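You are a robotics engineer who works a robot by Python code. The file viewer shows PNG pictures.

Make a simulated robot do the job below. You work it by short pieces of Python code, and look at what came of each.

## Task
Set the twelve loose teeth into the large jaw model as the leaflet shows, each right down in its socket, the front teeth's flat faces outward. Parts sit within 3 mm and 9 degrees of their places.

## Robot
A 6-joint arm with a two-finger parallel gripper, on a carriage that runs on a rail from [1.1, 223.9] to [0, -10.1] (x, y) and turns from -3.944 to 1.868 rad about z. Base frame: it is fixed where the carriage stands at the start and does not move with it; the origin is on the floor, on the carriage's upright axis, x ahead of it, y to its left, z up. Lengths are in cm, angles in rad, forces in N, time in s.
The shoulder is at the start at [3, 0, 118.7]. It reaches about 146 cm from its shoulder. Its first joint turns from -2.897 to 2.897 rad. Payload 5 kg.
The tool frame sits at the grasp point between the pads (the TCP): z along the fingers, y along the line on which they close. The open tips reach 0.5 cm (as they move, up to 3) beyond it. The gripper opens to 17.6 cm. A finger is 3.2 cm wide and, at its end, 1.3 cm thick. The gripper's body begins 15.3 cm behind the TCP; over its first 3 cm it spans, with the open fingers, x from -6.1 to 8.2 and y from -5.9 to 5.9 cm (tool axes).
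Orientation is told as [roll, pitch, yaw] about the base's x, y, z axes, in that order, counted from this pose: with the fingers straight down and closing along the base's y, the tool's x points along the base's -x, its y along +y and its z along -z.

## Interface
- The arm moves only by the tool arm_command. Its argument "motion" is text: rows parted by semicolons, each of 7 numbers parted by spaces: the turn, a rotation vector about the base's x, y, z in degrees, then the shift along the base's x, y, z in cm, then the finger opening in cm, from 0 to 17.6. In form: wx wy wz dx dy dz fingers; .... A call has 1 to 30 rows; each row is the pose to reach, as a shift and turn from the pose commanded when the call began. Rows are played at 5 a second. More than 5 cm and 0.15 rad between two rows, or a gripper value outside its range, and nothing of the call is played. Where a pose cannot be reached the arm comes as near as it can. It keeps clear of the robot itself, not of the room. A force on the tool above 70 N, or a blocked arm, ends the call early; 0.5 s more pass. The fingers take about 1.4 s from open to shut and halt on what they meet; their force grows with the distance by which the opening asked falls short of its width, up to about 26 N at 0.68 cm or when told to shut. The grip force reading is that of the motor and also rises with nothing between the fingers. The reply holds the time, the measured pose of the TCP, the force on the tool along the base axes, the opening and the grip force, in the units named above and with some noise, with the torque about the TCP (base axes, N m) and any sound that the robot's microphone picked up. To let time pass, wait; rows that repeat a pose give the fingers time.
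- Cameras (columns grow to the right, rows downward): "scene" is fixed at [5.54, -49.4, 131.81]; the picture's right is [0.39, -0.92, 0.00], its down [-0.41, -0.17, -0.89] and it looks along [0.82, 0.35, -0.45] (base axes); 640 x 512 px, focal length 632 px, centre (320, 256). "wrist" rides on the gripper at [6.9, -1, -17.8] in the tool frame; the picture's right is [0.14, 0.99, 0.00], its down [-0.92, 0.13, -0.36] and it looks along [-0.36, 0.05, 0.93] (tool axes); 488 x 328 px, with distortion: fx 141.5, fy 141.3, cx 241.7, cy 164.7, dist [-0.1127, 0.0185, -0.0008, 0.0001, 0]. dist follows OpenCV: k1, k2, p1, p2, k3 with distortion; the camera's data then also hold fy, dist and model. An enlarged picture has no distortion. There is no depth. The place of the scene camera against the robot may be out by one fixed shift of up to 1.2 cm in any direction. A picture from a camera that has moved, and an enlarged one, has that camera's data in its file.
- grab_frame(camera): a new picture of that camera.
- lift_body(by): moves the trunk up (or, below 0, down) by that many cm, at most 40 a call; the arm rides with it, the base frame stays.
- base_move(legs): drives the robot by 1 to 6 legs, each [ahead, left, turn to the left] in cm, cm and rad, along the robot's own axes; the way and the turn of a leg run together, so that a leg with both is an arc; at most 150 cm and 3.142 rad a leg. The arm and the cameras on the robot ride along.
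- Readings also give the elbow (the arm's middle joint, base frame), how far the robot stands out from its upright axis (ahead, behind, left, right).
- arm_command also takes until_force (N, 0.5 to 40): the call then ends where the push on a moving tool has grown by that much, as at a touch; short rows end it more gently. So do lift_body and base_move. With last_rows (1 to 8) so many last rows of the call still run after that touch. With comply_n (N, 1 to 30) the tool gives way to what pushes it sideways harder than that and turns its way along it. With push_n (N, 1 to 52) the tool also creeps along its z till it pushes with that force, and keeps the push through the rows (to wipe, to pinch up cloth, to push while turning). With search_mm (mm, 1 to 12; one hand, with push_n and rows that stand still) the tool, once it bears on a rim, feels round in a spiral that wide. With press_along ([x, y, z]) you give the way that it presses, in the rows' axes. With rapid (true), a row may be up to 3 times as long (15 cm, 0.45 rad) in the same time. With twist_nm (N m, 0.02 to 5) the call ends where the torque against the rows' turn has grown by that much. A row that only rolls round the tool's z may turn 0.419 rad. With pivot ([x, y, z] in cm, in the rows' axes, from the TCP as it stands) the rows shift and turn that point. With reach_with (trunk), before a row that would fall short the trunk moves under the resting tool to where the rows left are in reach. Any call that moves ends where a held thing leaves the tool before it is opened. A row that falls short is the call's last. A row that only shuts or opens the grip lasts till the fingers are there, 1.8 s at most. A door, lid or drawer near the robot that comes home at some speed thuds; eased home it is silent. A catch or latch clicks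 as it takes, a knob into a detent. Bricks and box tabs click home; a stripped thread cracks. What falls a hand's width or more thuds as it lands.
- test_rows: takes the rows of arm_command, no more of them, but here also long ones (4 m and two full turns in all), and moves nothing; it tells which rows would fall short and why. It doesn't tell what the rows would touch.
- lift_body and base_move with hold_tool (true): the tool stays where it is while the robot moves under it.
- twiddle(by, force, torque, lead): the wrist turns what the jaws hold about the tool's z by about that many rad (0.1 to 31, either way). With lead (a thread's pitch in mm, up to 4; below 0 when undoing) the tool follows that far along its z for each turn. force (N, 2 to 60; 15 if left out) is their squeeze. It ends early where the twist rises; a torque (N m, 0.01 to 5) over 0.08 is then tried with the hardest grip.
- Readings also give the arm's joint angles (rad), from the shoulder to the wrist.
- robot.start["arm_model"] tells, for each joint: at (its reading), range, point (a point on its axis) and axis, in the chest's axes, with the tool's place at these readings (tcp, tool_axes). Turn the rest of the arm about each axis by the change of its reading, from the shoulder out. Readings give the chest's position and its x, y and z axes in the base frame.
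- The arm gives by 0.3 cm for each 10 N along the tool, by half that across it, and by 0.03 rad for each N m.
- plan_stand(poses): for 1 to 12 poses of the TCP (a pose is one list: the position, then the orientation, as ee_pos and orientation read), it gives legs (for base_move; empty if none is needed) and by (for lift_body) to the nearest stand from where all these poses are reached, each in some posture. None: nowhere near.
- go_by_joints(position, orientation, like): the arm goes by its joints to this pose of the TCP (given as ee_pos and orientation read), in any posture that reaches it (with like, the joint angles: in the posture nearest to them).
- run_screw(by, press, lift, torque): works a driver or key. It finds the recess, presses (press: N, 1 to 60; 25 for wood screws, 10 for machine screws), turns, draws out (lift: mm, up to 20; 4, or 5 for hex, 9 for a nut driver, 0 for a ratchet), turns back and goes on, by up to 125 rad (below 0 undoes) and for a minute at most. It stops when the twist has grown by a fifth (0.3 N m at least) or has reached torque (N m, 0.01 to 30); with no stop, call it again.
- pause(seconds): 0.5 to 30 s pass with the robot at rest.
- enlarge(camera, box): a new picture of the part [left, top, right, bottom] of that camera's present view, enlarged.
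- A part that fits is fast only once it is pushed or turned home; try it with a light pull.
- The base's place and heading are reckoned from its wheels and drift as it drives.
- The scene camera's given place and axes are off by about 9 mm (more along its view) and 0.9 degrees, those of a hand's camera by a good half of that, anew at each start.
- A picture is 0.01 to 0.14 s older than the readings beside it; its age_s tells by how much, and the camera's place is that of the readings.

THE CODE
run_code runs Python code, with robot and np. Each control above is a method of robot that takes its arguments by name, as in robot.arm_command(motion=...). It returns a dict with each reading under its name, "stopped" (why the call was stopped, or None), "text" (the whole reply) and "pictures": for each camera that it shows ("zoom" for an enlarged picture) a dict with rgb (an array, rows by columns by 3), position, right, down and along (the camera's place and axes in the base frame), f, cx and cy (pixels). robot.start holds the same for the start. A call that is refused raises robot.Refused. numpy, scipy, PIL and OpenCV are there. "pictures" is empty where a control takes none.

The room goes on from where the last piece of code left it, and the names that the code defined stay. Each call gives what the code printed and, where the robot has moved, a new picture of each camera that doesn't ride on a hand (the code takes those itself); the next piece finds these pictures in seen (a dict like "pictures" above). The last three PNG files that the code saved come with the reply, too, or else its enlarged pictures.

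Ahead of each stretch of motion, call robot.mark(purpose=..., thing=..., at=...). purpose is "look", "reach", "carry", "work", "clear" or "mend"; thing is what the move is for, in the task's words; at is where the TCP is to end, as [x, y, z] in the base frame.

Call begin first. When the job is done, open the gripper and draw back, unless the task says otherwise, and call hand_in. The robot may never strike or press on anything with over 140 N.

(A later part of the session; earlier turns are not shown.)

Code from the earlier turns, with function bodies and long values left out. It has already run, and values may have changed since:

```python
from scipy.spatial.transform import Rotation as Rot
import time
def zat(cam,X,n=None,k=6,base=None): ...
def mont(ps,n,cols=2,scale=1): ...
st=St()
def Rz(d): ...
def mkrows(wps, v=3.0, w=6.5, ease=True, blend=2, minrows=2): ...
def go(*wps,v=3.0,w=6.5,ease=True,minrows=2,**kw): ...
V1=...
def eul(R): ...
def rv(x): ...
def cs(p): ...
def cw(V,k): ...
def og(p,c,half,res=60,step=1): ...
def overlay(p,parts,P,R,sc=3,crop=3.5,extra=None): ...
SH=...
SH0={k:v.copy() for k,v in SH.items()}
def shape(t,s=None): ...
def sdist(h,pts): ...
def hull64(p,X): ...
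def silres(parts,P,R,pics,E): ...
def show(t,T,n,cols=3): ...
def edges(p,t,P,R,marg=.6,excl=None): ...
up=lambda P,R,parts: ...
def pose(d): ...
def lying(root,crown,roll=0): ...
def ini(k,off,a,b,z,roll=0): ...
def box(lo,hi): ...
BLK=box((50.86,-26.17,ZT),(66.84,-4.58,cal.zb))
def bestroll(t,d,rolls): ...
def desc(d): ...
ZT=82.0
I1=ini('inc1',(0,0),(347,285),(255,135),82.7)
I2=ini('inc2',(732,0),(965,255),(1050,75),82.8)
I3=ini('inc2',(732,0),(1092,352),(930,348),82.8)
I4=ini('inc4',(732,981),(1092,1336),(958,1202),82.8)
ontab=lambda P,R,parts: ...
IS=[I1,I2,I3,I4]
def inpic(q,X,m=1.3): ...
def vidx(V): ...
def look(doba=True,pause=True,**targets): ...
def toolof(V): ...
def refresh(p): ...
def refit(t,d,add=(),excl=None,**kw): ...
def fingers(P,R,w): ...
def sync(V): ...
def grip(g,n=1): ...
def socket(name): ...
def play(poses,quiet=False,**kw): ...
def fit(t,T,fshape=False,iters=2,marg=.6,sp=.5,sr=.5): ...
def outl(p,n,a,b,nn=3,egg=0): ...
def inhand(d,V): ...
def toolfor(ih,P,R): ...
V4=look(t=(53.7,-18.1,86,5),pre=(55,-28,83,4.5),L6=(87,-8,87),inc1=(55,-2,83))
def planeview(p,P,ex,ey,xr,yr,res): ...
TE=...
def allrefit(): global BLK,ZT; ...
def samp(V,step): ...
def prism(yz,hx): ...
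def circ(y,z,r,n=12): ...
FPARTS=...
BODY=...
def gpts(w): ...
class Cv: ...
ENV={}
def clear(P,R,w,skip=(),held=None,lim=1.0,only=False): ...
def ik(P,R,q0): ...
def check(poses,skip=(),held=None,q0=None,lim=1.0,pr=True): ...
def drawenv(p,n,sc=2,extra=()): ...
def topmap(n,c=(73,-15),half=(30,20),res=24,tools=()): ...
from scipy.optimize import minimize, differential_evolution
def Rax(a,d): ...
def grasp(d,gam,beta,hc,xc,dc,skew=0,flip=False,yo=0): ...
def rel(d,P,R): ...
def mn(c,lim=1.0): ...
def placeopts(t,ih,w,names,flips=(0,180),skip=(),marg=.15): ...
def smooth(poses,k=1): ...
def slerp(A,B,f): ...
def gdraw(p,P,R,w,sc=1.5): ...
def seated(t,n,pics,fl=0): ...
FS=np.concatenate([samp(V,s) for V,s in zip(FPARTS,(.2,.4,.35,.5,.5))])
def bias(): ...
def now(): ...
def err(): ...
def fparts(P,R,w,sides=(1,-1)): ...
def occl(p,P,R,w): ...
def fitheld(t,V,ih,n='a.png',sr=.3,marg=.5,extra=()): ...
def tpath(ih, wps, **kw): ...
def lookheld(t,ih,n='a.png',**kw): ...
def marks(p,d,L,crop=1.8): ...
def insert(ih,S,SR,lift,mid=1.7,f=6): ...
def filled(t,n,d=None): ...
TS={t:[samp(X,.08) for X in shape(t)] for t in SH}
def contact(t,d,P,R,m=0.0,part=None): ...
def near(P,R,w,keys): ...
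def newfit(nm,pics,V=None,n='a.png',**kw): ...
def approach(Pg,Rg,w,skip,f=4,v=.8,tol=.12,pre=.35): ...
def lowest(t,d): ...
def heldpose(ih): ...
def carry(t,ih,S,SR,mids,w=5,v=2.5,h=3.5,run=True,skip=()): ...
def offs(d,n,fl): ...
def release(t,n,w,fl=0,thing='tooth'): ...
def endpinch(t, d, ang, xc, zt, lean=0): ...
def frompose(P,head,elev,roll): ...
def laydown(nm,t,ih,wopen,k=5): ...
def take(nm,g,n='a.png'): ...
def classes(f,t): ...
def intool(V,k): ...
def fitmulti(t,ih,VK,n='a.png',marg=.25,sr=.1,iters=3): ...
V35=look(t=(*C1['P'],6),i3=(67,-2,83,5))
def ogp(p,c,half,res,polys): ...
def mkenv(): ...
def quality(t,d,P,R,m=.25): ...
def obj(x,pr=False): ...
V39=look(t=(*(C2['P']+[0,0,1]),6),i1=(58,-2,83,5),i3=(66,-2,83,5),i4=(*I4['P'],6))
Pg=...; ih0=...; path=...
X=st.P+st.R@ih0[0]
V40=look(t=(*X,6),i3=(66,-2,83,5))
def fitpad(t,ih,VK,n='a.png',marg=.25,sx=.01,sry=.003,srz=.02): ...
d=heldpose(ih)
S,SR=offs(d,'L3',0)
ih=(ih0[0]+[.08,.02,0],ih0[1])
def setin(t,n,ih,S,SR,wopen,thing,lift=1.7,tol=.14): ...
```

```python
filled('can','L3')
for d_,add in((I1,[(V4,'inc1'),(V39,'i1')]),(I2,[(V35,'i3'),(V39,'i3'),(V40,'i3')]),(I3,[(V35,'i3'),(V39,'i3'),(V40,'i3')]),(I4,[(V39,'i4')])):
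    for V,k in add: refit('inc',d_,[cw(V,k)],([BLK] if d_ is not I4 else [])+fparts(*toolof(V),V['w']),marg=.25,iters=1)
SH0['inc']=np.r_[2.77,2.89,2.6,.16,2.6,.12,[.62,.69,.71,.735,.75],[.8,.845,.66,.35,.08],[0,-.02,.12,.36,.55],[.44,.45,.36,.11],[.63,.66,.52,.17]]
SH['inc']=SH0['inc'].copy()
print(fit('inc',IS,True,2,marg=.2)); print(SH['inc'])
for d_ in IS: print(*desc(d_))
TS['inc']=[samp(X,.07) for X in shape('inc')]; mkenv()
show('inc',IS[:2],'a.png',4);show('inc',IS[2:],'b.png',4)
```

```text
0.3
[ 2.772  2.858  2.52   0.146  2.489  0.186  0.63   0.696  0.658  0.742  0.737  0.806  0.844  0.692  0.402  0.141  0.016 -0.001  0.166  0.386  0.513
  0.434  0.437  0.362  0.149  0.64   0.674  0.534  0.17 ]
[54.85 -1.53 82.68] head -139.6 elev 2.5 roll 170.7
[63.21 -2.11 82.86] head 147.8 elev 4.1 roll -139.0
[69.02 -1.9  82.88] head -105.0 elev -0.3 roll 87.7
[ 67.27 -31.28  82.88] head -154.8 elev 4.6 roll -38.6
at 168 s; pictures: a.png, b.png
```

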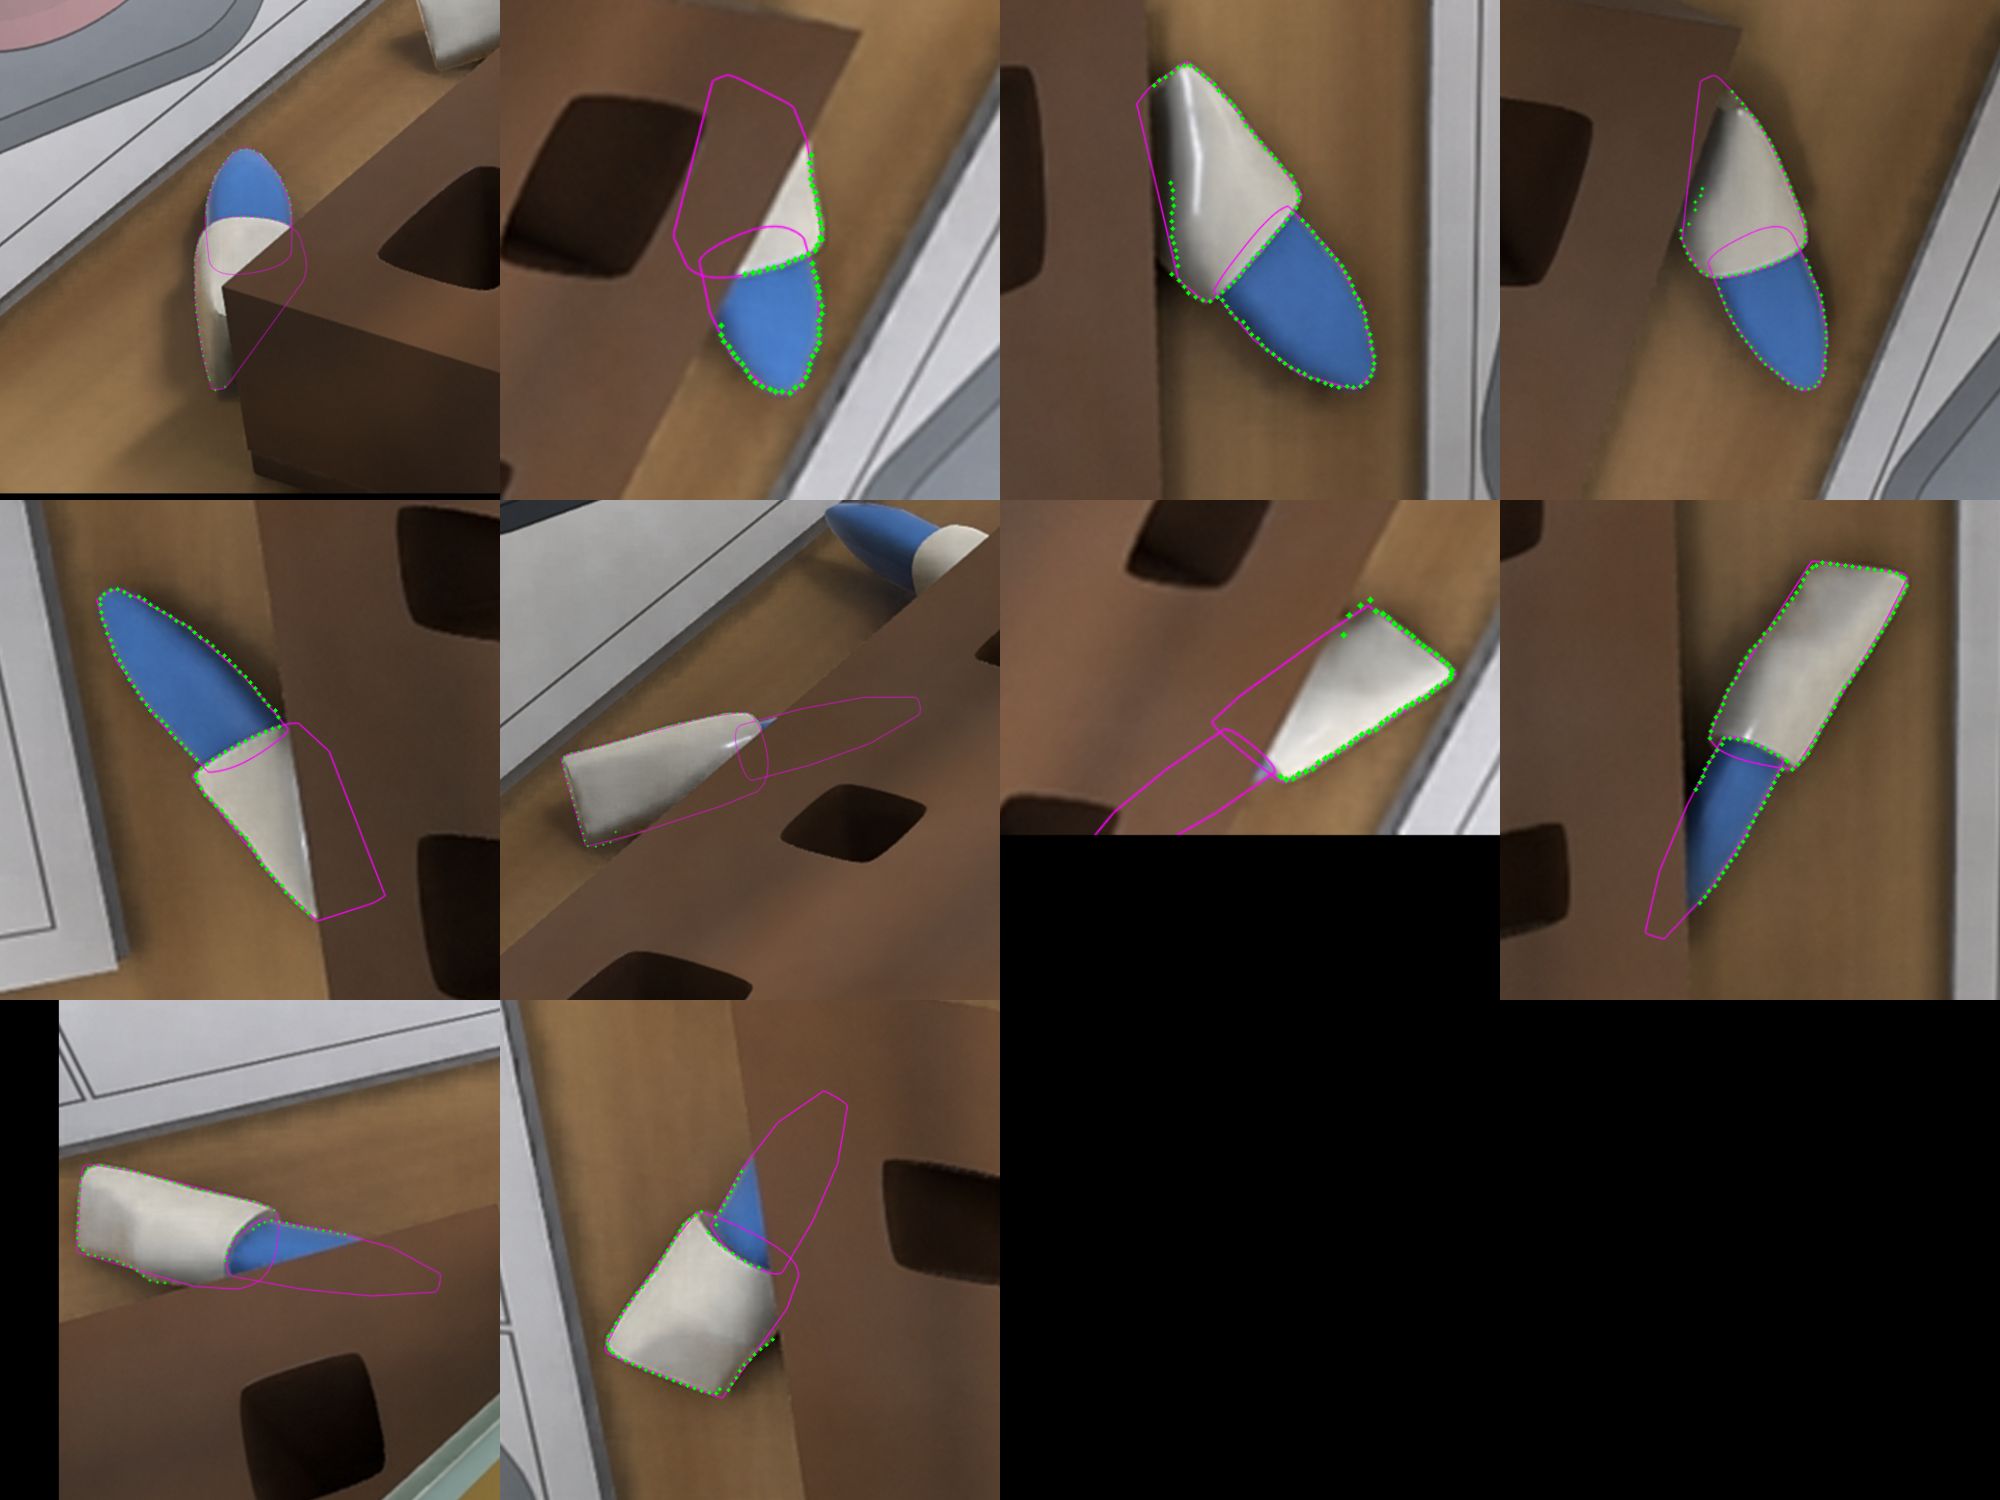

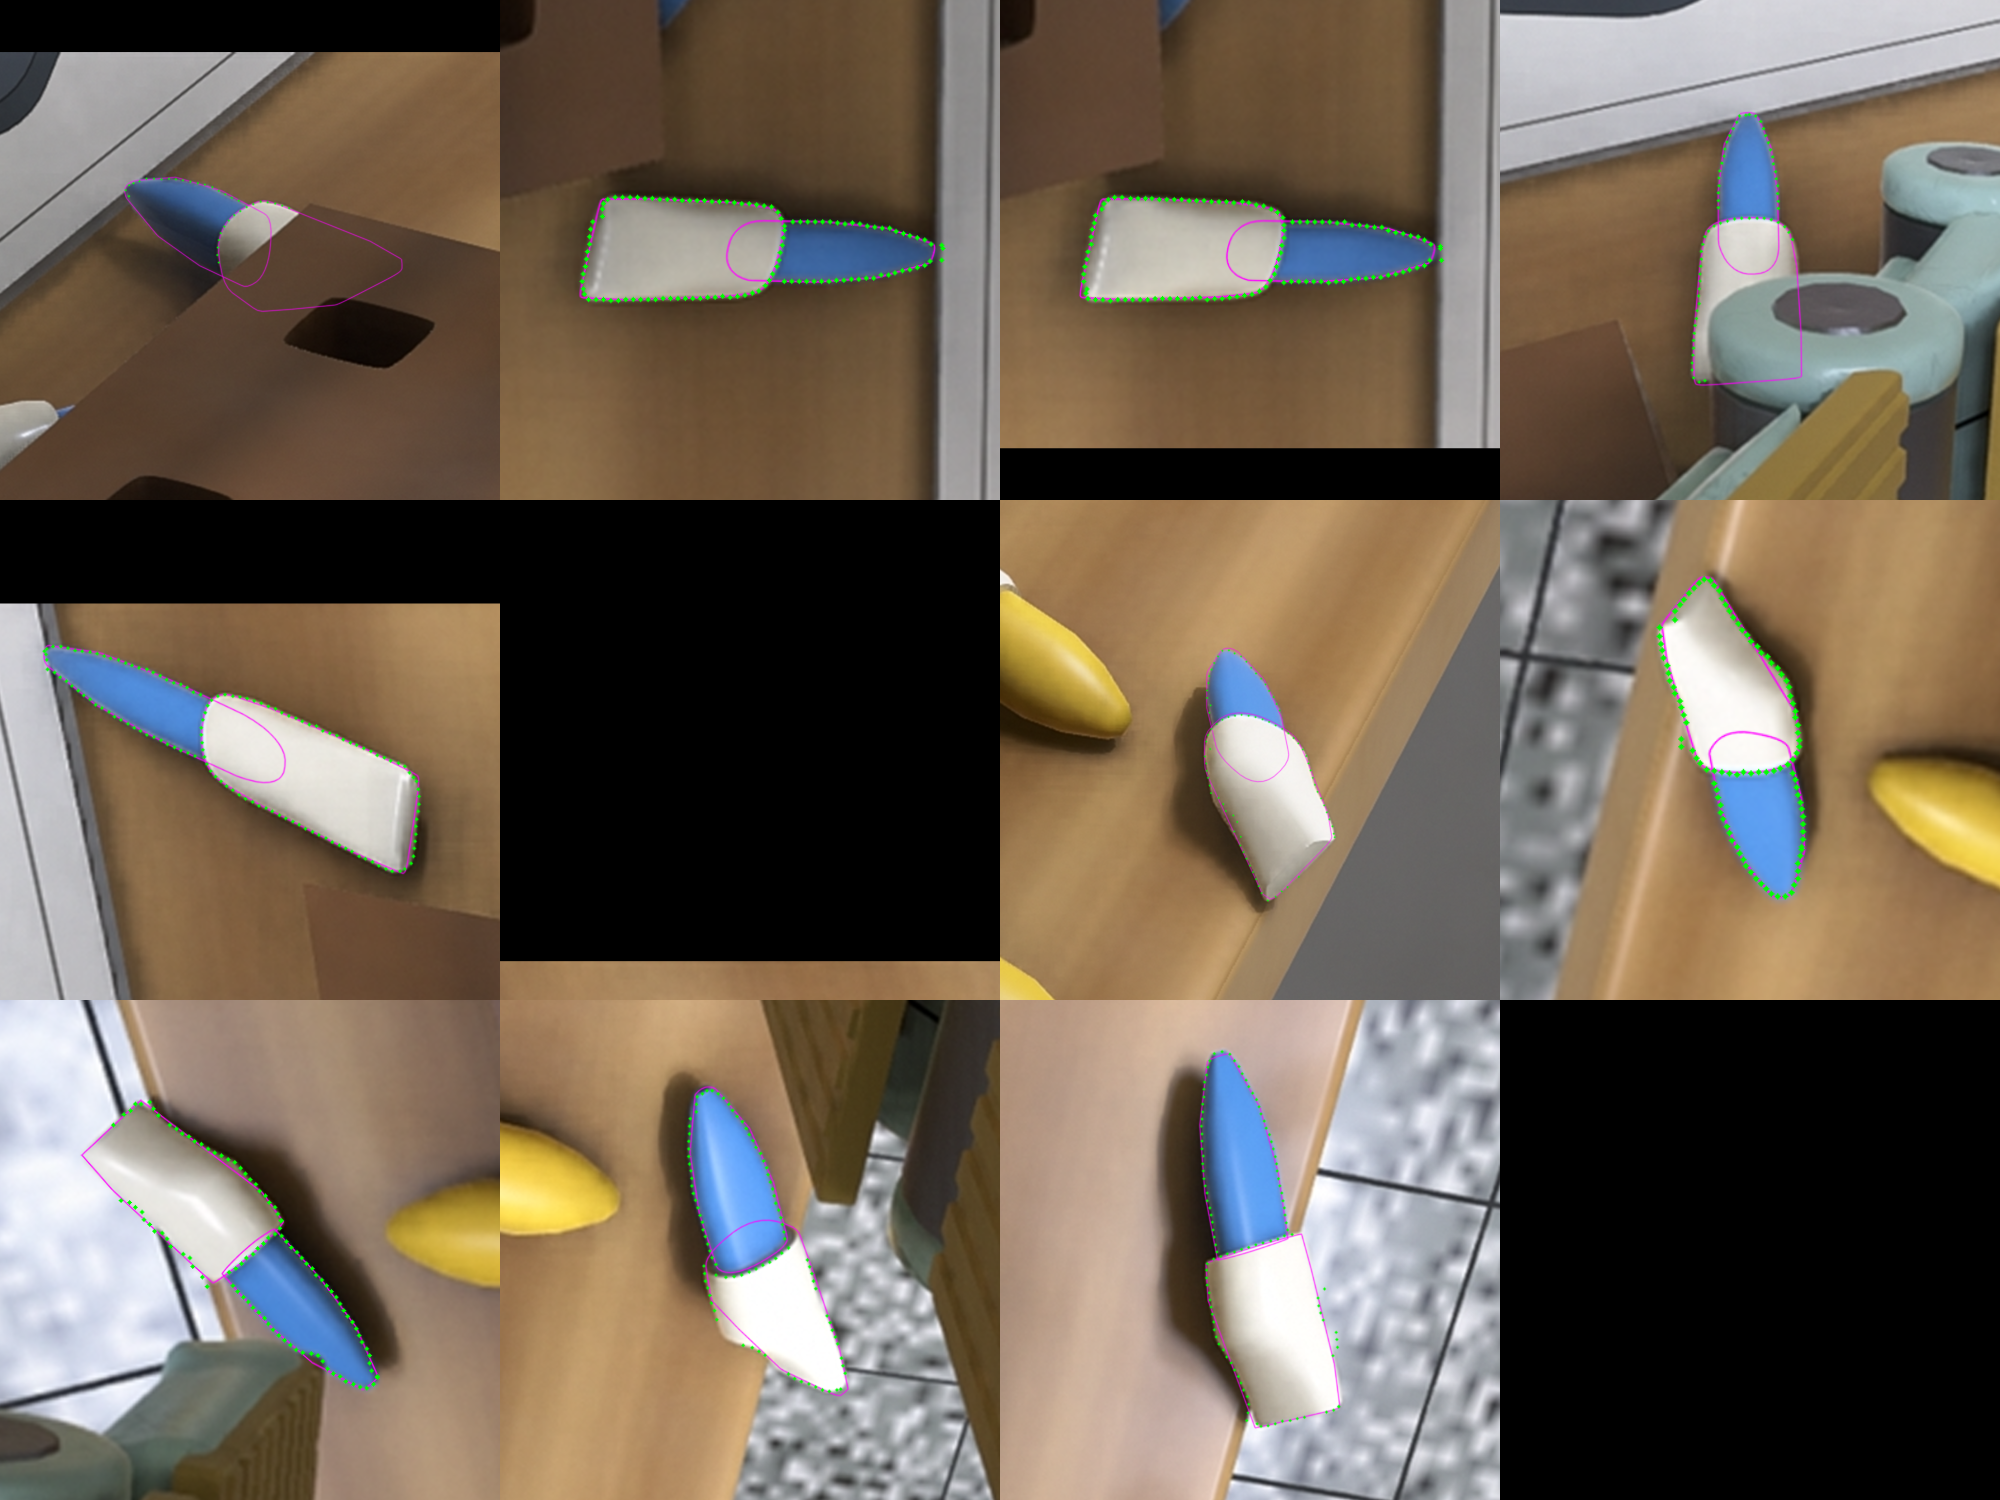

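```python
SH['inc'][[8,13,18]]=[.71,.79,.045]; I3['pics'].pop()
print(fit('inc',IS,False,2,marg=.2))
for d_ in IS: print(*desc(d_))
TS['inc']=[samp(X,.08) for X in shape('inc')]; mkenv()
GC_=np.r_[FS[FS[:,2]>-2.7][::2],FS[FS[:,2]<=-2.7][::3],np.concatenate(FPARTS)]
def fast(P,R,w,keys,lim=1.):
    f=GC_+[0,w/2,0]; X=np.r_[f,f*[1,-1,1]]@R.T+P; B=BODY[::3]@R.T+P
    return {k:round(float(min(min(c.d(X,lim) for c in ENV[k]),min(c.d(B,lim+.8) for c in ENV[k])-.8)),2) for k in keys}
def pickopt(nm,bounds,wg=.004,gap=.6,seed=1,want=.3,fr=20):
    t,d=TE[nm]; keys=[k for k in('table','block','leaf','plate','gum','L7','I1','I2','I3') if k!=nm and k in ENV]
    def obj(x,pr=False):
        P,R=grasp(d,*x); q=quality(t,d,P,R,.28)
        if q is None: return 5
        P=P+R[:,1]*q['yc']; n=fast(P,R,q['w']+gap,keys); m=min(v+(.17 if k=='table' else 0) for k,v in n.items())
        if pr: print(nm,x.round(2),{k:np.round(v,2) for k,v in q.items()},{k:v for k,v in n.items() if v<1}); return P,R,q['w'],x
        return 3*max(0,want-m)+5*max(0,q['loss']-.06)+.03*max(0,q['fric']-fr)+2*max(0,1.35-q['w'])+wg*x[0]+.002*abs(x[5])
    s_=differential_evolution(obj,bounds,popsize=8,maxiter=25,seed=seed,polish=False); return obj(s_.x,True)
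t0=time.time()
B=[(15,95),(-12,12),(.5,2.2),(-1.3,1.3),(.3,.7),(-25,25)]
GO={nm:pickopt(nm,B) for nm in('I1','I2','I3')}; print(time.time()-t0)
for nm,(P,R,w,x) in GO.items(): print(nm); placeopts('inc',rel(TE[nm][1],P,R),w,['L2','L1','R1','R2'],(0,))
```

```text
0.28
[54.85 -1.53 82.68] head -139.6 elev 2.5 roll 170.7
[63.22 -2.1  82.86] head 147.8 elev 4.1 roll -138.5
[69.03 -1.9  82.88] head -105.0 elev -0.3 roll 88.5
[ 67.28 -31.29  82.88] head -154.6 elev 4.7 roll -37.7
I1 [73.95  7.77  1.04 -1.19  0.31 -2.68] {'w': np.float64(1.71), 'loss': np.float64(0.05), 'fric': np.float64(4.36), 'yc': np.float64(-0.03), 'c': array([[ 0.29, -0.76,  0.79],
       [-0.22,  0.83,  0.83]])} {'table': -0.06, 'block': 0.11, 'leaf': 0.11}
I2 [66.35 -8.32  1.83 -0.8   0.38 -8.74] {'w': np.float64(1.64), 'loss': np.float64(0.07), 'fric': np.float64(18.5), 'yc': np.float64(-0.19), 'c': array([[-0.39, -0.64,  1.25],
       [ 0.7 ,  0.6 ,  1.47]])} {'table': 0.04, 'block': 0.21, 'leaf': 0.23}
I3 [57.82  3.51  0.62 -1.29  0.36 -0.14] {'w': np.float64(1.46), 'loss': np.float64(0.02), 'fric': np.float64(12.33), 'yc': np.float64(0.03), 'c': array([[ 0.71,  0.42,  0.86],
       [-0.7 ,  0.03,  0.69]])} {'table': 0.2, 'block': 0.3}
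7.7332987785339355
I1
L2 0 lift 3.0 {'models': -3.3} eul [ 10. -74. 137.] q [ 0.25  1.78 -0.09  0.35  2.67 -2.71]
L1 0 lift 3.0 {'models': -0.86, 'R3': -0.08} eul [ 10. -74. 117.] q [ 0.34  1.79 -0.09  0.68  2.52 -2.36]
R1 0 lift 3.0 {'R4': 0.38, 'R3': -0.57} eul [ 10. -74.  95.] q [ 0.44  1.72  0.09  1.01  2.17 -2.06]
R2 0 lift 3.0 {'R5': 0.52, 'R4': -0.2, 'R3': -0.6} eul [ 10. -74.  76.] q [ 0.52  1.45  0.78  1.07  1.73 -2.29]
I2
L2 0 lift 1.3 {'gum': 0.5, 'R3': 0.25, 'L3': 0.5} eul [ 21. -65.  60.] q [ 0.46  1.29  1.09  1.05  1.5  -2.26]
L1 0 lift 2.4 {'R3': 0.23} eul [ 21. -65.  41.] q [ 0.5   1.17  1.41  1.32  1.25 -2.39]
R1 0 lift 3.0 {'R3': 0.08} eul [ 21. -65.  18.] q [ 0.49  1.08  1.73  1.78  1.07 -2.63]
R2 0 lift 3.0 {'R4': 0.86, 'R3': -0.43} eul [ 21. -65.  -1.] q [ 0.44  1.04  1.95  2.27  1.06 -2.85]
I3
L2 0 lift 3.0 {'models': 0.98, 'gum': 0.96, 'L3': -0.25} eul [   0.  -58. -136.] q [-0.09  1.69 -0.02 -0.68  2.23  2.29]
L1 0 lift 2.2 {'models': 0.17, 'gum': 0.16} eul [   0.  -58. -156.] q [ 0.    1.73 -0.12 -0.42  2.43  2.59]
R1 0 lift 2.2 {'models': 0.68, 'gum': 0.16} eul [   0.  -58. -178.] q [ 0.11  1.73 -0.13 -0.14  2.53  2.96]
R2 0 lift 3.0 {'models': 0.98, 'gum': 0.96, 'R3': -0.1} eul [  0. -58. 163.] q [ 0.21  1.73 -0.13  0.08  2.54 -3.03]
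at 168 s; pictures: none, as the robot has not moved
```

```python
def pickopt2(nm,bounds,gap=.6,seed=1,fr=18,m=.3,tb=.2,wmin=1.35,maxiter=50,wg=0,keys=None):
    t,d=TE[nm]; keys=keys or [k for k in('table','block','leaf','I1','I2','I3') if k!=nm and k in ENV]
    def obj(x,pr=False):
        P,R=grasp(d,*x); q=quality(t,d,P,R,m)
        if q is None: return 5
        P=P+R[:,1]*q['yc']; n=fast(P,R,q['w']+gap,keys); mm=min(v+(tb if k=='table' else 0) for k,v in n.items())
        if pr: print(nm,x.round(2),{k:np.round(v,2).tolist() for k,v in q.items()},{k:v for k,v in n.items() if v<1}); return P,R,q['w'],x
        return -mm+5*max(0,q['loss']-.05)+.03*max(0,q['fric']-fr)+2*max(0,wmin-q['w'])+.002*abs(x[5])+wg*x[0]
    s_=differential_evolution(obj,bounds,popsize=10,maxiter=maxiter,seed=seed,polish=False); return obj(s_.x,True)
for g in(66,71,76):
    P,R,w,x=pickopt2('I2',[(g-1,g+1),(-12,12),(.5,2.0),(-1.3,1.3),(.3,.7),(-25,25)]); placeopts('inc',rel(I2,P,R),w,['L2'],(0,)); print(ik(P,R,[0,.6,0,2.2,0,.3,-2.5]))
print('I4')
P,R,w,x=pickopt2('I4',[(3,25),(-42,-25),(.6,1.2),(-1.3,0),(.4,.7),(-10,10)],keys=['table','block'],wg=.002); print(ik(P,R,[.8,.9,0,2.2,2.0,1.2,0]))
keep=dict(TE)
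for n in('L2','R1'): TE[n]=('inc',dict(zip('PR',socket(n))))
mkenv(); placeopts('inc',rel(I4,P,R),w,['L1','R2'],(0,),marg=.1)
lay=frompose([76,-27,82.68],-97,2.5,170.7); P,R=grasp(lay,8,0,.95,-1.25,.45); print('I1 relaid',clear(P,R,2.5),quality('inc',lay,P,R)); placeopts('inc',rel(lay,P,R),1.7,['L1','R2'],(0,),marg=.1)
del TE['R1']; mkenv()
lay=frompose([76,-27,82.88],-97,0,88.5); P,R=grasp(lay,11,0,1.6,-.8,.6); print('I3 relaid',clear(P,R,2.5),quality('inc',lay,P,R)); placeopts('inc',rel(lay,P,R),1.46,['R1'],(0,),marg=.1)
TE.clear(); TE.update(keep); mkenv()
```

```text
I2 [66.18 -8.45  1.61 -0.58  0.32 -6.39] {'w': 1.64, 'loss': 0.03, 'fric': 18.16, 'yc': -0.14, 'c': [[-0.43, -0.6, 1.25], [0.69, 0.63, 1.55]]} {'table': -0.0, 'block': 0.2, 'leaf': 0.2}
L2 0 lift 1.2 {'gum': 0.47, 'R3': 0.24, 'L3': 0.43} eul [ 15. -65.  65.] q [ 0.46  1.27  1.11  1.06  1.48 -2.31]
[-0.044  0.73   0.     2.489  0.286 -0.428 -2.67 ]
I2 [70.53 -9.86  1.7  -0.61  0.35 -6.95] {'w': 1.64, 'loss': 0.04, 'fric': 18.07, 'yc': -0.16, 'c': [[-0.48, -0.56, 1.25], [0.7, 0.6, 1.55]]} {'table': 0.01, 'block': 0.22, 'leaf': 0.21}
L2 0 lift 1.7 {'gum': 0.97, 'R3': 0.22, 'L3': 0.42} eul [ 20. -69.  59.] q [ 0.48  1.3   1.12  1.12  1.51 -2.33]
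[ 0.004  0.718  0.     2.458  0.112 -0.328 -2.54 ]
I2 [75.55 -6.69  1.76 -0.71  0.33 -6.32] {'w': 1.65, 'loss': 0.05, 'fric': 14.66, 'yc': -0.16, 'c': [[-0.44, -0.59, 1.25], [0.7, 0.6, 1.47]]} {'table': 0.21, 'block': 0.19, 'leaf': 0.2}
L2 0 lift 2.3 {'R3': 0.17, 'L3': 0.61} eul [ 24. -74.  58.] q [ 0.48  1.36  1.03  1.15  1.62 -2.33]
[ 0.014  0.708  0.     2.388  0.129 -0.154 -2.595]
I4
I4 [  3.16 -25.02   1.19  -1.3    0.4    0.04] {'w': 1.66, 'loss': 0.03, 'fric': 4.01, 'yc': 0.03, 'c': [[-0.3, 0.81, 1.09], [0.17, -0.76, 1.09]]} {'table': 0.31}
[0.986 1.234 0.    2.108 1.712 1.465 0.24 ]
L1 0 lift 2.2 {'L3': 0.92, 'L2': 0.12} eul [ -0.  -3. -58.] q [ 0.11  0.96  1.37 -0.06  0.78  0.94]
R2 0 lift 2.2 {'R1': 0.12} eul [  -0.   -3. -100.] q [ 0.15  0.99  1.29 -0.07  0.87  1.64]
I1 relaid {'table': 0.24} {'w': np.float64(1.702350032312566), 'loss': np.float64(0.035169378593497225), 'fric': np.float64(4.259360320701122), 'yc': np.float64(-0.003200499798989842), 'c': (array([ 0.16, -0.8 ,  0.79]), array([-0.22,  0.83,  0.83]))}
L1 0 lift 2.6 {'L2': 0.96, 'R1': 0.11} eul [  0.  -8. 119.] q [ 0.19  1.05  1.17  0.13  1.02 -2.34]
R2 0 lift 2.7 {'R4': 0.92, 'R3': 0.15} eul [-0. -8. 77.] q [ 0.25  0.99  1.29  0.18  0.87 -1.71]
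I3 relaid {'table': -0.08} {'w': np.float64(1.5097741147747339), 'loss': np.float64(0.0), 'fric': np.float64(1.4999999999998315), 'yc': np.float64(0.014259968890376007), 'c': (array([0.76, 0.54, 2.08]), array([-0.76,  0.54,  2.08]))}
R1 0 lift 0.0 {'gum': 0.61, 'R3': 0.99, 'L2': 0.98} eul [  0. -11. 179.] q [ 0.15  1.12  0.99 -0.03  1.22 -3.26]
at 168 s; pictures: none, as the robot has not moved
```

```python
keep=dict(TE)
for n in('L2','R1'): TE[n]=('inc',dict(zip('PR',socket(n))))
mkenv()
for base in(0,180):
  for roll in(-8,-4,0,4,8,14):
    lay=frompose([76,-27,82.68],-97,2.5,base+roll); P,R=grasp(lay,8,0,1.0,-1.25,.42); ih_=rel(lay,P,R)
    out=[]
    for n in('L1','R2'):
        Pg,Rg=toolfor(ih_,*socket(n)); out.append([min(mn(clear(Pg+[0,0,l],Rg,w_)) for w_ in(1.68,2.3)) for l in(1.6,1.9,2.2)])
    print(base,roll,out)
TE.clear(); TE.update(keep); mkenv()
for b in(-30,-34,-38,-42):
    P,R=grasp(I4,8,b,1.0,-1.27,.42); print(b,clear(P,R,2.4,('I4',)),ik(P,R,[.9,1.2,0,2.1,1.7,1.4,0.2]))
for nm,B in(('I1',[(75,115),(-6,8),(-1.2,1.0),(-1.3,1.3),(.3,.7),(-30,30)]),('I3',[(70,100),(-5,5),(0,1.5),(-1.3,1.3),(.3,.7),(-10,10)])):
    P,R,w,x=pickopt2(nm,B,keys=['table','block','leaf'],tb=.25); print(np.degrees(eul(R)))
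```

```text
0 -8 [[0.07, 0.1, 0.14], [0.03, 0.06, 0.11]]
0 -4 [[0.19, 0.2, 0.25], [0.15, 0.17, 0.21]]
0 0 [[0.1, 0.23, 0.35], [0.13, 0.26, 0.31]]
0 4 [[-0.03, 0.09, 0.23], [0.0, 0.12, 0.26]]
0 8 [[-0.16, -0.05, 0.09], [-0.13, -0.02, 0.12]]
0 14 [[-0.36, -0.19, -0.13], [-0.33, -0.18, -0.11]]
180 -8 [[-0.2, -0.09, 0.04], [-0.37, -0.22, -0.05]]
180 -4 [[-0.07, 0.05, 0.18], [-0.25, -0.09, 0.08]]
180 0 [[0.06, 0.19, 0.33], [-0.12, 0.04, 0.14]]
180 4 [[0.2, 0.22, 0.26], [-0.07, -0.03, 0.02]]
180 8 [[0.09, 0.11, 0.15], [-0.2, -0.17, -0.11]]
180 14 [[-0.09, -0.05, -0.01], [-0.42, -0.38, -0.31]]
-30 {'table': 0.15} [0.977 1.192 0.    2.095 1.679 1.382 0.386]
-34 {'table': 0.09} [0.978 1.196 0.    2.085 1.668 1.385 0.463]
-38 {'table': 0.03} [0.979 1.2   0.    2.076 1.657 1.389 0.54 ]
-42 {'table': -0.03} [0.981 1.204 0.    2.066 1.647 1.393 0.615]
I1 [99.19 -5.69 -1.15  1.23  0.4   0.07] {'w': 1.69, 'loss': 0.05, 'fric': 0.33, 'yc': -0.0, 'c': [[0.2, -0.8, 0.42], [0.11, 0.83, 0.42]]} {'table': -0.14, 'block': 0.09, 'leaf': 0.09}
[  -5.812  -11.675 -138.625]
I3 [90.23 -0.15  1.01 -1.25  0.3  -0.01] {'w': 1.46, 'loss': 0.02, 'fric': 1.93, 'yc': 0.01, 'c': [[0.72, 0.29, 0.99], [-0.72, 0.25, 1.04]]} {'table': 0.47, 'leaf': 0.85}
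[  -0.151    0.106 -104.961]
at 168 s; pictures: none, as the robot has not moved
```

```python
mont([og(cw(V1,'inc1'),[55,0,ZT],4,60),og(cw(V39,'i1'),[57,0,ZT],4,60),og(cw(V35,'i3'),[64,0,ZT],4,60)],'a.png',3)
for nm,angs,xcs in(('I1',(5,10,15),(1.1,1.25)),('I2',(-5,-10,-15,-20),(-1.2,-1.0))):
  for ang in angs:
    for xc in xcs:
      for lean in(0,4):
        d_=TE[nm][1]; Pg,Rg,w=endpinch('inc',d_,ang,xc,ZT+.15,lean); c=contact('inc',d_,Pg,Rg); v=c[0]-c[1]
        print(nm,ang,xc,lean,round(w,2),clear(Pg,Rg,w+.7,(nm,)),c[0],c[1],'fric',round(np.degrees(np.arctan2(np.hypot(v[0],v[2]),v[1])),1))
```

```text
I1 5 1.1 0 5.13 {'table': 0.15, 'leaf': 0.34} [0.961 2.565 2.546] [-1.569 -2.565  2.846] fric 26.4
I1 5 1.1 4 5.13 {'table': 0.15, 'leaf': 0.36} [0.962 2.565 2.725] [-1.583 -2.565  2.848] fric 26.4
I1 5 1.25 0 5.13 {'table': 0.15, 'leaf': 0.48} [1.111 2.565 2.546] [-1.419 -2.565  2.846] fric 26.4
I1 5 1.25 4 5.13 {'table': 0.15, 'leaf': 0.5} [1.112 2.565 2.735] [-1.43  -2.563  2.807] fric 26.4
I1 10 1.1 0 5.33 {'table': 0.15, 'block': 0.89, 'leaf': 0.21} [0.953 2.666 2.546] [-1.121 -2.666  2.846] fric 21.5
I1 10 1.1 4 5.33 {'table': 0.15, 'block': 0.66, 'leaf': 0.24} [0.954 2.666 2.724] [-1.132 -2.663  2.828] fric 21.4
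I1 10 1.25 0 5.33 {'table': 0.15, 'block': 0.74, 'leaf': 0.34} [1.103 2.666 2.546] [-0.971 -2.666  2.846] fric 21.5
I1 10 1.25 4 5.33 {'table': 0.15, 'block': 0.52, 'leaf': 0.37} [1.104 2.666 2.735] [-0.982 -2.663  2.838] fric 21.4
I1 15 1.1 0 5.49 {'table': 0.15, 'block': 0.32, 'leaf': 0.08} [0.946 2.746 2.546] [-0.655 -2.746  2.846] fric 16.5
I1 15 1.1 4 5.49 {'table': 0.15, 'block': 0.13, 'leaf': 0.13} [0.947 2.746 2.724] [-0.668 -2.738  2.79 ] fric 16.4
I1 15 1.25 0 5.49 {'table': 0.15, 'block': 0.2, 'leaf': 0.22} [1.096 2.746 2.546] [-0.505 -2.746  2.846] fric 16.5
I1 15 1.25 4 5.49 {'table': 0.15, 'block': 0.09, 'leaf': 0.26} [1.097 2.746 2.734] [-0.518 -2.738  2.8  ] fric 16.4
I2 -5 -1.2 0 5.21 {'table': 0.15, 'block': 0.38, 'I3': -0.01} [-1.039  2.603  2.432] [ 1.245 -2.603  2.848] fric 24.0
I2 -5 -1.2 4 5.21 {'table': 0.15, 'block': 0.24, 'I3': -0.02} [-1.038  2.603  2.47 ] [ 1.366 -2.512  2.813] fric 25.4
I2 -5 -1.0 0 5.21 {'table': 0.15, 'block': 0.24, 'I3': -0.05} [-0.839  2.603  2.432] [ 1.445 -2.603  2.848] fric 24.0
I2 -5 -1.0 4 5.21 {'table': 0.15, 'block': 0.05, 'I3': -0.06} [-0.838  2.603  2.484] [ 1.566 -2.512  2.827] fric 25.4
I2 -10 -1.2 0 5.38 {'table': 0.15, 'block': 0.25, 'leaf': 0.95, 'I3': -0.06} [-1.032  2.692  2.432] [ 0.79  -2.692  2.848] fric 19.1
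I2 -10 -1.2 4 5.38 {'table': 0.15, 'block': 0.11, 'leaf': 0.96, 'I3': -0.06} [-1.032  2.692  2.471] [ 0.862 -2.641  2.847] fric 19.9
I2 -10 -1.0 0 5.38 {'table': 0.15, 'block': 0.12, 'I3': -0.08} [-0.832  2.692  2.432] [ 0.99  -2.692  2.848] fric 19.1
I2 -10 -1.0 4 5.38 {'table': 0.15, 'block': -0.06, 'I3': -0.08} [-0.832  2.692  2.485] [ 1.119 -2.614  2.796] fric 20.4
I2 -15 -1.2 0 5.52 {'table': 0.15, 'block': 0.15, 'leaf': 0.38, 'I3': -0.09} [-1.027  2.762  2.432] [ 0.319 -2.762  2.848] fric 14.3
I2 -15 -1.2 4 5.52 {'table': 0.15, 'block': -0.01, 'leaf': 0.4, 'I3': -0.09} [-1.026  2.762  2.471] [ 0.385 -2.723  2.827] fric 14.9
I2 -15 -1.0 0 5.52 {'table': 0.15, 'block': -0.01, 'leaf': 0.57, 'I3': -0.09} [-0.827  2.762  2.432] [ 0.519 -2.762  2.848] fric 14.3
I2 -15 -1.0 4 5.52 {'table': 0.15, 'block': -0.15, 'leaf': 0.59, 'I3': -0.09} [-0.826  2.762  2.485] [ 0.585 -2.723  2.841] fric 14.9
I2 -20 -1.2 0 5.62 {'table': 0.15, 'block': 0.06, 'leaf': -0.15, 'I3': -0.19} [-1.03   2.81   2.406] [-0.164 -2.81   2.848] fric 9.8
I2 -20 -1.2 4 5.62 {'table': 0.15, 'block': -0.11, 'leaf': -0.08, 'I3': -0.14} [-1.028  2.81   2.445] [-0.138 -2.791  2.847] fric 9.9
I2 -20 -1.0 0 5.62 {'table': 0.15, 'block': -0.11, 'leaf': 0.04, 'I3': -0.19} [-0.83   2.81   2.406] [ 0.036 -2.81   2.848] fric 9.8
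I2 -20 -1.0 4 5.62 {'table': 0.15, 'block': -0.22, 'leaf': 0.09, 'I3': -0.14} [-0.828  2.81   2.459] [ 0.107 -2.778  2.808] fric 10.1
at 168 s; pictures: a.png
```

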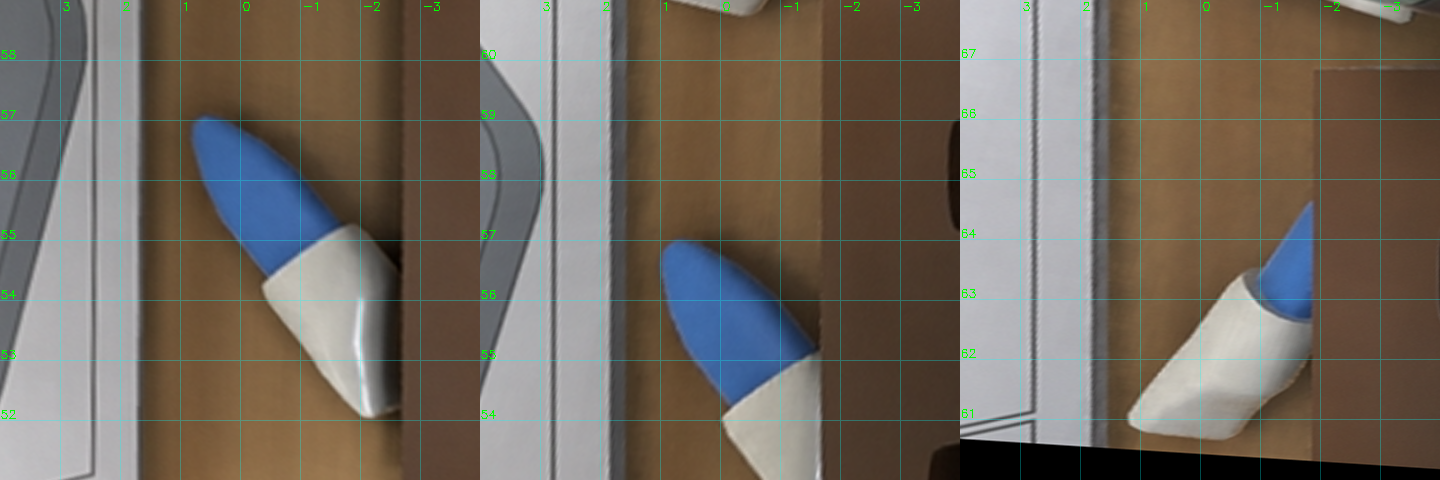

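```python
_mk3=mkenv
def mkenv():
    _mk3(); ENV['leaf']=[Cv(np.array([[x,y+dy,z] for x,dy in((50.3,.17),(92.9,0)) for y,z in[(1.3,ZT),(1.3,ZT+.4),(16.1,108.6),(17,108.6),(22,ZT)]]))]
mkenv(); keep=dict(TE)
lay=frompose([75,-25,82.88],-97,0,88.5)
for g,hc in((14,2.1),(17,2.1)):
    P,R=grasp(lay,g,0,hc,-1.25,.5); print('I3 relaid',clear(P,R,2.5,lim=3),quality('inc',lay,P,R),ik(P,R,[.73,1.3,0,1.2,.9,1.7,.45])); placeopts('inc',rel(lay,P,R),1.5,['L2'],(0,),marg=.1)
TE['L2']=('inc',dict(zip('PR',socket('L2')))); mkenv()
lay=frompose([75,-25,82.86],-97,4.1,-138.5); P,R=grasp(lay,10,0,1.3,-1.1,.5); print('I2 relaid',clear(P,R,2.5),quality('inc',lay,P,R)); placeopts('inc',rel(lay,P,R),1.65,['L1'],(0,),marg=.1)
TE['L1']=('inc',dict(zip('PR',socket('L1')))); mkenv()
lay=frompose([75,-25,82.68],-97,2.5,170.7); P,R=grasp(lay,12,0,1.05,-1.25,.45); print('I1 relaid',clear(P,R,2.5),quality('inc',lay,P,R)); placeopts('inc',rel(lay,P,R),1.7,['R1'],(0,),marg=.1)
TE.clear(); TE.update(keep); mkenv()
Pg,Rg=grasp(I3,90,0,.7,-1.05,.5); print(clear(Pg,Rg,2.6,('I3',),lim=3))
Hh=Pg+[0,0,2]
path=smooth(mkrows([(st.P+[0,0,3.2],None,None),([80,-5,95],slerp(st.R,Rg,.7),None),(Hh+[.5,-.3,4],Rg,None),(Hh,Rg,None)]))
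path=[(P,R,2.9 if i<5 else 2.6) for i,(P,R,g) in enumerate(path)]
Q=check(path,lim=3)
```

```text
I3 relaid {'table': 0.36, 'I4': 0.57} {'w': np.float64(1.5097741147747339), 'loss': np.float64(0.0), 'fric': np.float64(1.499999999999827), 'yc': np.float64(0.014259968890369068), 'c': (array([0.76, 0.54, 2.08]), array([-0.76,  0.54,  2.08]))} [0.736 1.305 0.    1.317 0.919 1.638 0.419]
L2 0 lift 1.9 {'L3': 0.28} eul [   0.  -14. -139.] q [ 0.05  1.07  1.09 -0.18  1.16  2.47]
I3 relaid {'table': 0.33, 'plate': 2.99, 'I4': 0.74} {'w': np.float64(1.509774114774734), 'loss': np.float64(0.0), 'fric': np.float64(1.4999999999998266), 'yc': np.float64(0.014259968890377617), 'c': (array([0.76, 0.54, 2.08]), array([-0.76,  0.54,  2.08]))} [0.731 1.278 0.    1.343 0.902 1.589 0.42 ]
L2 0 lift 2.0 {'L3': 0.33} eul [   0.  -17. -139.] q [ 0.04  1.1   1.04 -0.21  1.23  2.49]
I2 relaid {'table': 0.28, 'I4': 0.64} {'w': np.float64(1.7489476611599981), 'loss': np.float64(0.024741969960934584), 'fric': np.float64(31.083492510171762), 'yc': np.float64(-0.0961445026267857), 'c': (array([-0.44, -0.62,  1.04]), array([0.7 , 0.67, 2.08]))}
L1 0 lift 0.8 {'L2': 0.14} eul [ -0. -10.  68.] q [ 0.22  0.97  1.35  0.24  0.8  -1.57]
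I1 relaid {'table': 0.21, 'I4': 0.67} {'w': np.float64(1.6890383755829312), 'loss': np.float64(0.03336714744885971), 'fric': np.float64(4.286386064618071), 'yc': np.float64(-0.009215226325333892), 'c': (array([ 0.16, -0.79,  0.86]), array([-0.22,  0.83,  0.9 ]))}
R1 0 lift 1.8 {'R3': 0.15, 'L1': 0.96} eul [ -0. -12.  97.] q [ 0.25  1.04  1.19  0.23  1.   -2.07]
{'table': 0.27, 'block': 1.86, 'leaf': 0.78, 'I2': 0.97}
16 rows; clear {'gum': (2.73, 0), 'L4': (1.15, 0), 'L5': (2.62, 0), 'L3': (0.53, 0), 'L7': (2.97, 9), 'block': (1.84, 14), 'leaf': (1.67, 15), 'I3': (1.07, 15), 'I2': (2.02, 15), 'table': (2.27, 15)} 
  q end [0.028 0.736 0.    2.085 0.018 0.32  1.787] max step [0.009 0.025 0.068 0.003 0.056 0.119] limit margin [2.745 1.122 0.481 2.844 1.159 1.215] min|j6| 0.32
at 168 s; pictures: none, as the robot has not moved
```

```python
robot.mark(purpose='reach',thing='incisor by the corner of the block',at=Pg.tolist())
play(path)
V42=look(t=(*I3['P'],6),i2=(*I2['P'],6),i1=(*I1['P'],6)); V42['sc']=zat('scene',I3['P'])
print(refit('inc',I3,[cw(V42,'t')],fparts(*toolof(V42),V42['w']),marg=.2),desc(I3))
mont([overlay(cw(V42,k),shape('inc'),d_['P'],d_['R']) for k,d_ in(('t',I3),('i2',I2),('i1',I1))],'b.png',3)
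Pg,Rg=grasp(I3,90,0,.7,-1.05,.5)
r=approach(Pg,Rg,None,('I3',),pre=0,v=.6)
if not r['stopped']:
    r=grip(.8); ih=rel(I3,*now()); ih[0][1]=0
    del TE['I3']; mkenv(); X=st.P+st.R@ih[0]; Z=I3['P'][2]
    Pl,Rl=toolfor(ih,np.array([76,-26,Z]),Rz(11)@I3['R'])
    path=tpath(ih,[(X+[0,-.2,1],None,None),(X+[2.5,-2,3.2],None,None),([74.3,-9,Z+3.5],slerp(st.R,Rl,.4),None),([75.6,-24,Z+3],Rl,None),([76,-26,Z+1.5],None,None),([76,-26,Z+.5],None,None)],v=2.2)
    check(path,held=('inc',*ih,r['grip_width']),lim=3)
    if 1.3<r['grip_width']<1.8:
        robot.mark(purpose='carry',thing='incisor, to where its crown can be gripped',at=Pl.tolist()); play(path)
        X=st.P+st.R@ih[0]; V43=look(pause=False,t=(*X,6)); V43['sc']=zat('scene',X); ih=fitmulti('inc',ih,[(V43,'sc'),(V43,'t')]); print(desc(heldpose(ih)))
```

```text
t 171.7 pos [68.93, -1.61, 87.23] ori [0.005, 0.01, -1.828] F [0.3, -1.0, 0.1] T [0.05, -0.03, -0.02] w 2.6 gf 0.0 stop None {}
   err [-0.185 -0.03  -0.002] q [0.028, 0.735, 0.0, 2.091, 0.026, 0.311, 1.777]
view 42 ['R1', 'R2', 'L1', 'b11', 'b21', 'b03', 'b22'] tool [68.899 -1.647 87.266] -read [-0.051 -0.047  0.026] -cmd [-0.216 -0.067  0.034] rot-cmd [ 0.146 -0.227  0.162] zb 85.6
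0.202 (array([69.03, -1.91, 82.88]), 'head', -104.9, 'elev', -0.3, 'roll', 88.9)
t 173.6 pos [69.18, -1.49, 85.09] ori [0.003, 0.01, -1.828] F [0.4, -0.2, 0.6] T [-0.02, 0.01, 0.02] w 2.6 gf 0.0 stop None {}
   err [-0.065  0.052 -0.125] q [0.028, 0.768, 0.0, 2.082, 0.03, 0.288, 1.773]
  off [ 0.013  0.045 -0.119] {'table': 0.14, 'leaf': 0.71}
t 174.8 pos [69.19, -1.49, 85.1] ori [0.003, 0.01, -1.828] F [0.1, 0.5, -0.7] T [-0.04, 0.0, 0.0] w 1.51 gf 25.5 stop None {'mean force': [-0.17, 0.08, 0.01]}
   err [-0.055  0.052 -0.115] q [0.028, 0.768, 0.0, 2.082, 0.03, 0.288, 1.773]
16 rows; clear {'table': (0.48, 15), 'block': (0.79, 0), 'leaf': (1.1, 0), 'I2': (1.53, 0), 'plate': (1.68, 15)} 
  q end [0.343 0.843 0.    1.815 0.022 0.484 1.273] max step [0.028 0.017 0.029 0.011 0.034 0.055] limit margin [2.519 1.217 0.484 2.832 1.511 1.218] min|j6| 0.29
t 178.7 pos [76.03, -25.59, 85.54] ori [0.004, 0.01, -1.629] F [0.1, 0.0, 0.1] T [0.01, -0.02, -0.03] w 1.51 gf 26.2 stop None {}
   err [ 0.012  0.024 -0.086] q [0.34, 0.845, 0.0, 1.817, 0.024, 0.48, 1.267]
view 43 ['R2', 'L2', 'b11', 'b20', 'b21', 'b12', 'b22', 'b02'] tool [ 76.02  -25.522  85.551] -read [-0.01   0.068  0.011] -cmd [ 0.002  0.092 -0.076] rot-cmd [-0.015 -0.06   0.286] zb 85.6
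multi cost 0.547 shift in tool [-0.039 -0.052  0.102] turn in tooth axes [-0.4  2.   0.3]
(array([ 75.95, -25.94,  83.2 ]), 'head', -91.5, 'elev', 0.1, 'roll', 89.2)
at 179 s; pictures: scene, b.png, a.png
```

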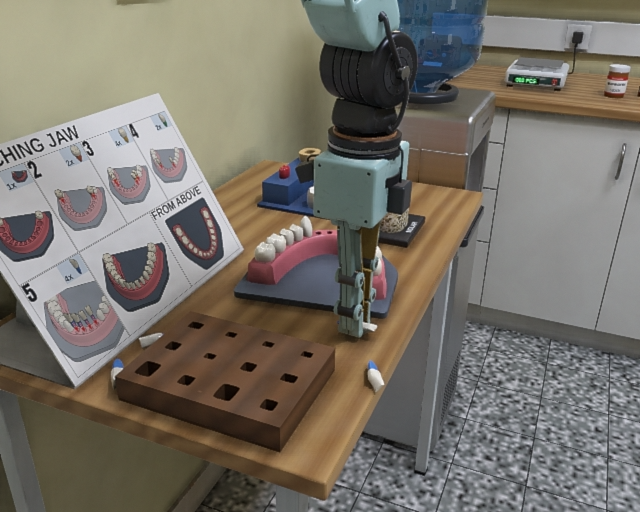

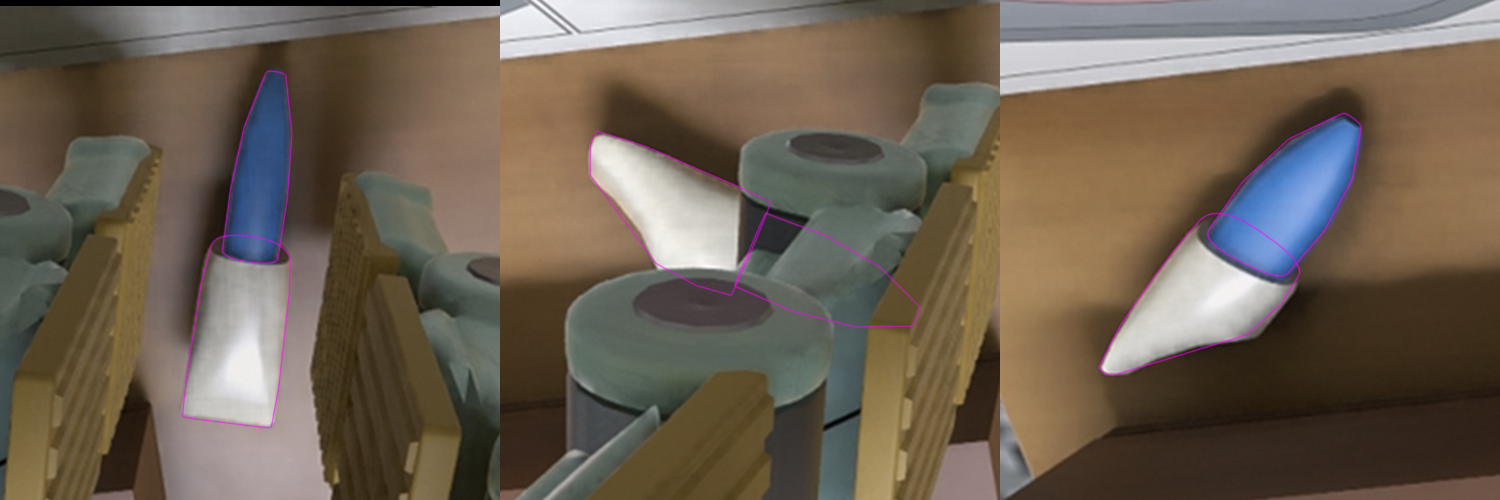

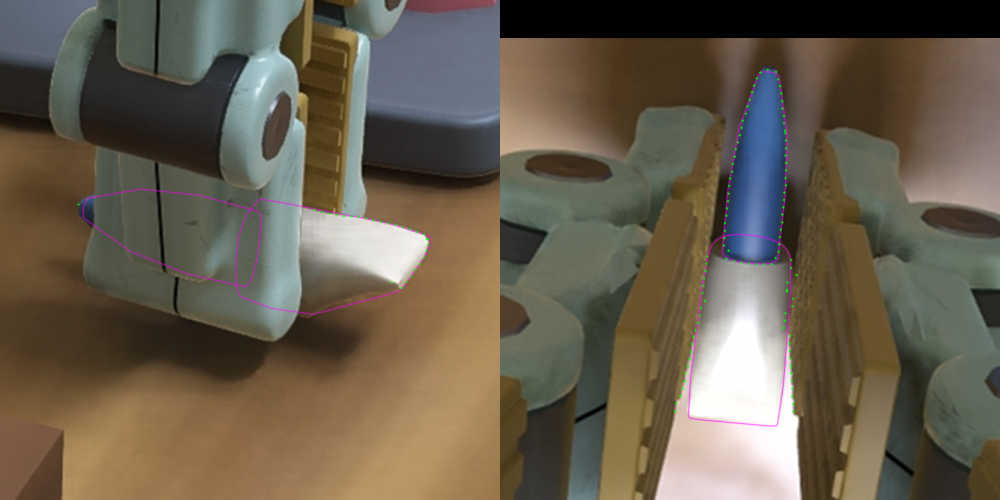

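```python
V44,I3=laydown('I3','inc',ih,2.6,6)
```

```text
t 179.5 pos [76.16, -25.61, 85.3] ori [0.004, 0.01, -1.629] F [-0.2, 0.5, 0.5] T [0.01, -0.02, 0.0] w 1.51 gf 26.0 stop None {}
   err [ 0.142  0.004 -0.048] q [0.34, 0.85, 0.0, 1.812, 0.024, 0.48, 1.267]
lowest 82.1197510286769
t 180.4 pos [76.08, -25.43, 85.26] ori [0.004, 0.01, -1.629] F [-0.7, 0.3, -0.6] T [0.05, 0.01, 0.03] w 2.62 gf 0.0 stop None {'mean force': [0.2, 0.04, 0.07]}
   err [ 0.062  0.184 -0.088] q [0.342, 0.848, 0.0, 1.813, 0.024, 0.478, 1.267]
view 44 ['L2', 'b11', 'b20', 'b21', 'b12', 'b22'] tool [ 76.082 -25.58   85.262] -read [ 0.002 -0.15   0.002] -cmd [ 0.064  0.035 -0.086] rot-cmd [-0.009 -0.048  0.392] zb 85.6
I3 cost 0.288 [ 75.97 -26.06  82.91] head -92.4 elev -1.5 roll 89.2 moved [-0.117 -0.093 -0.059]
at 180 s; pictures: scene, a.png
```

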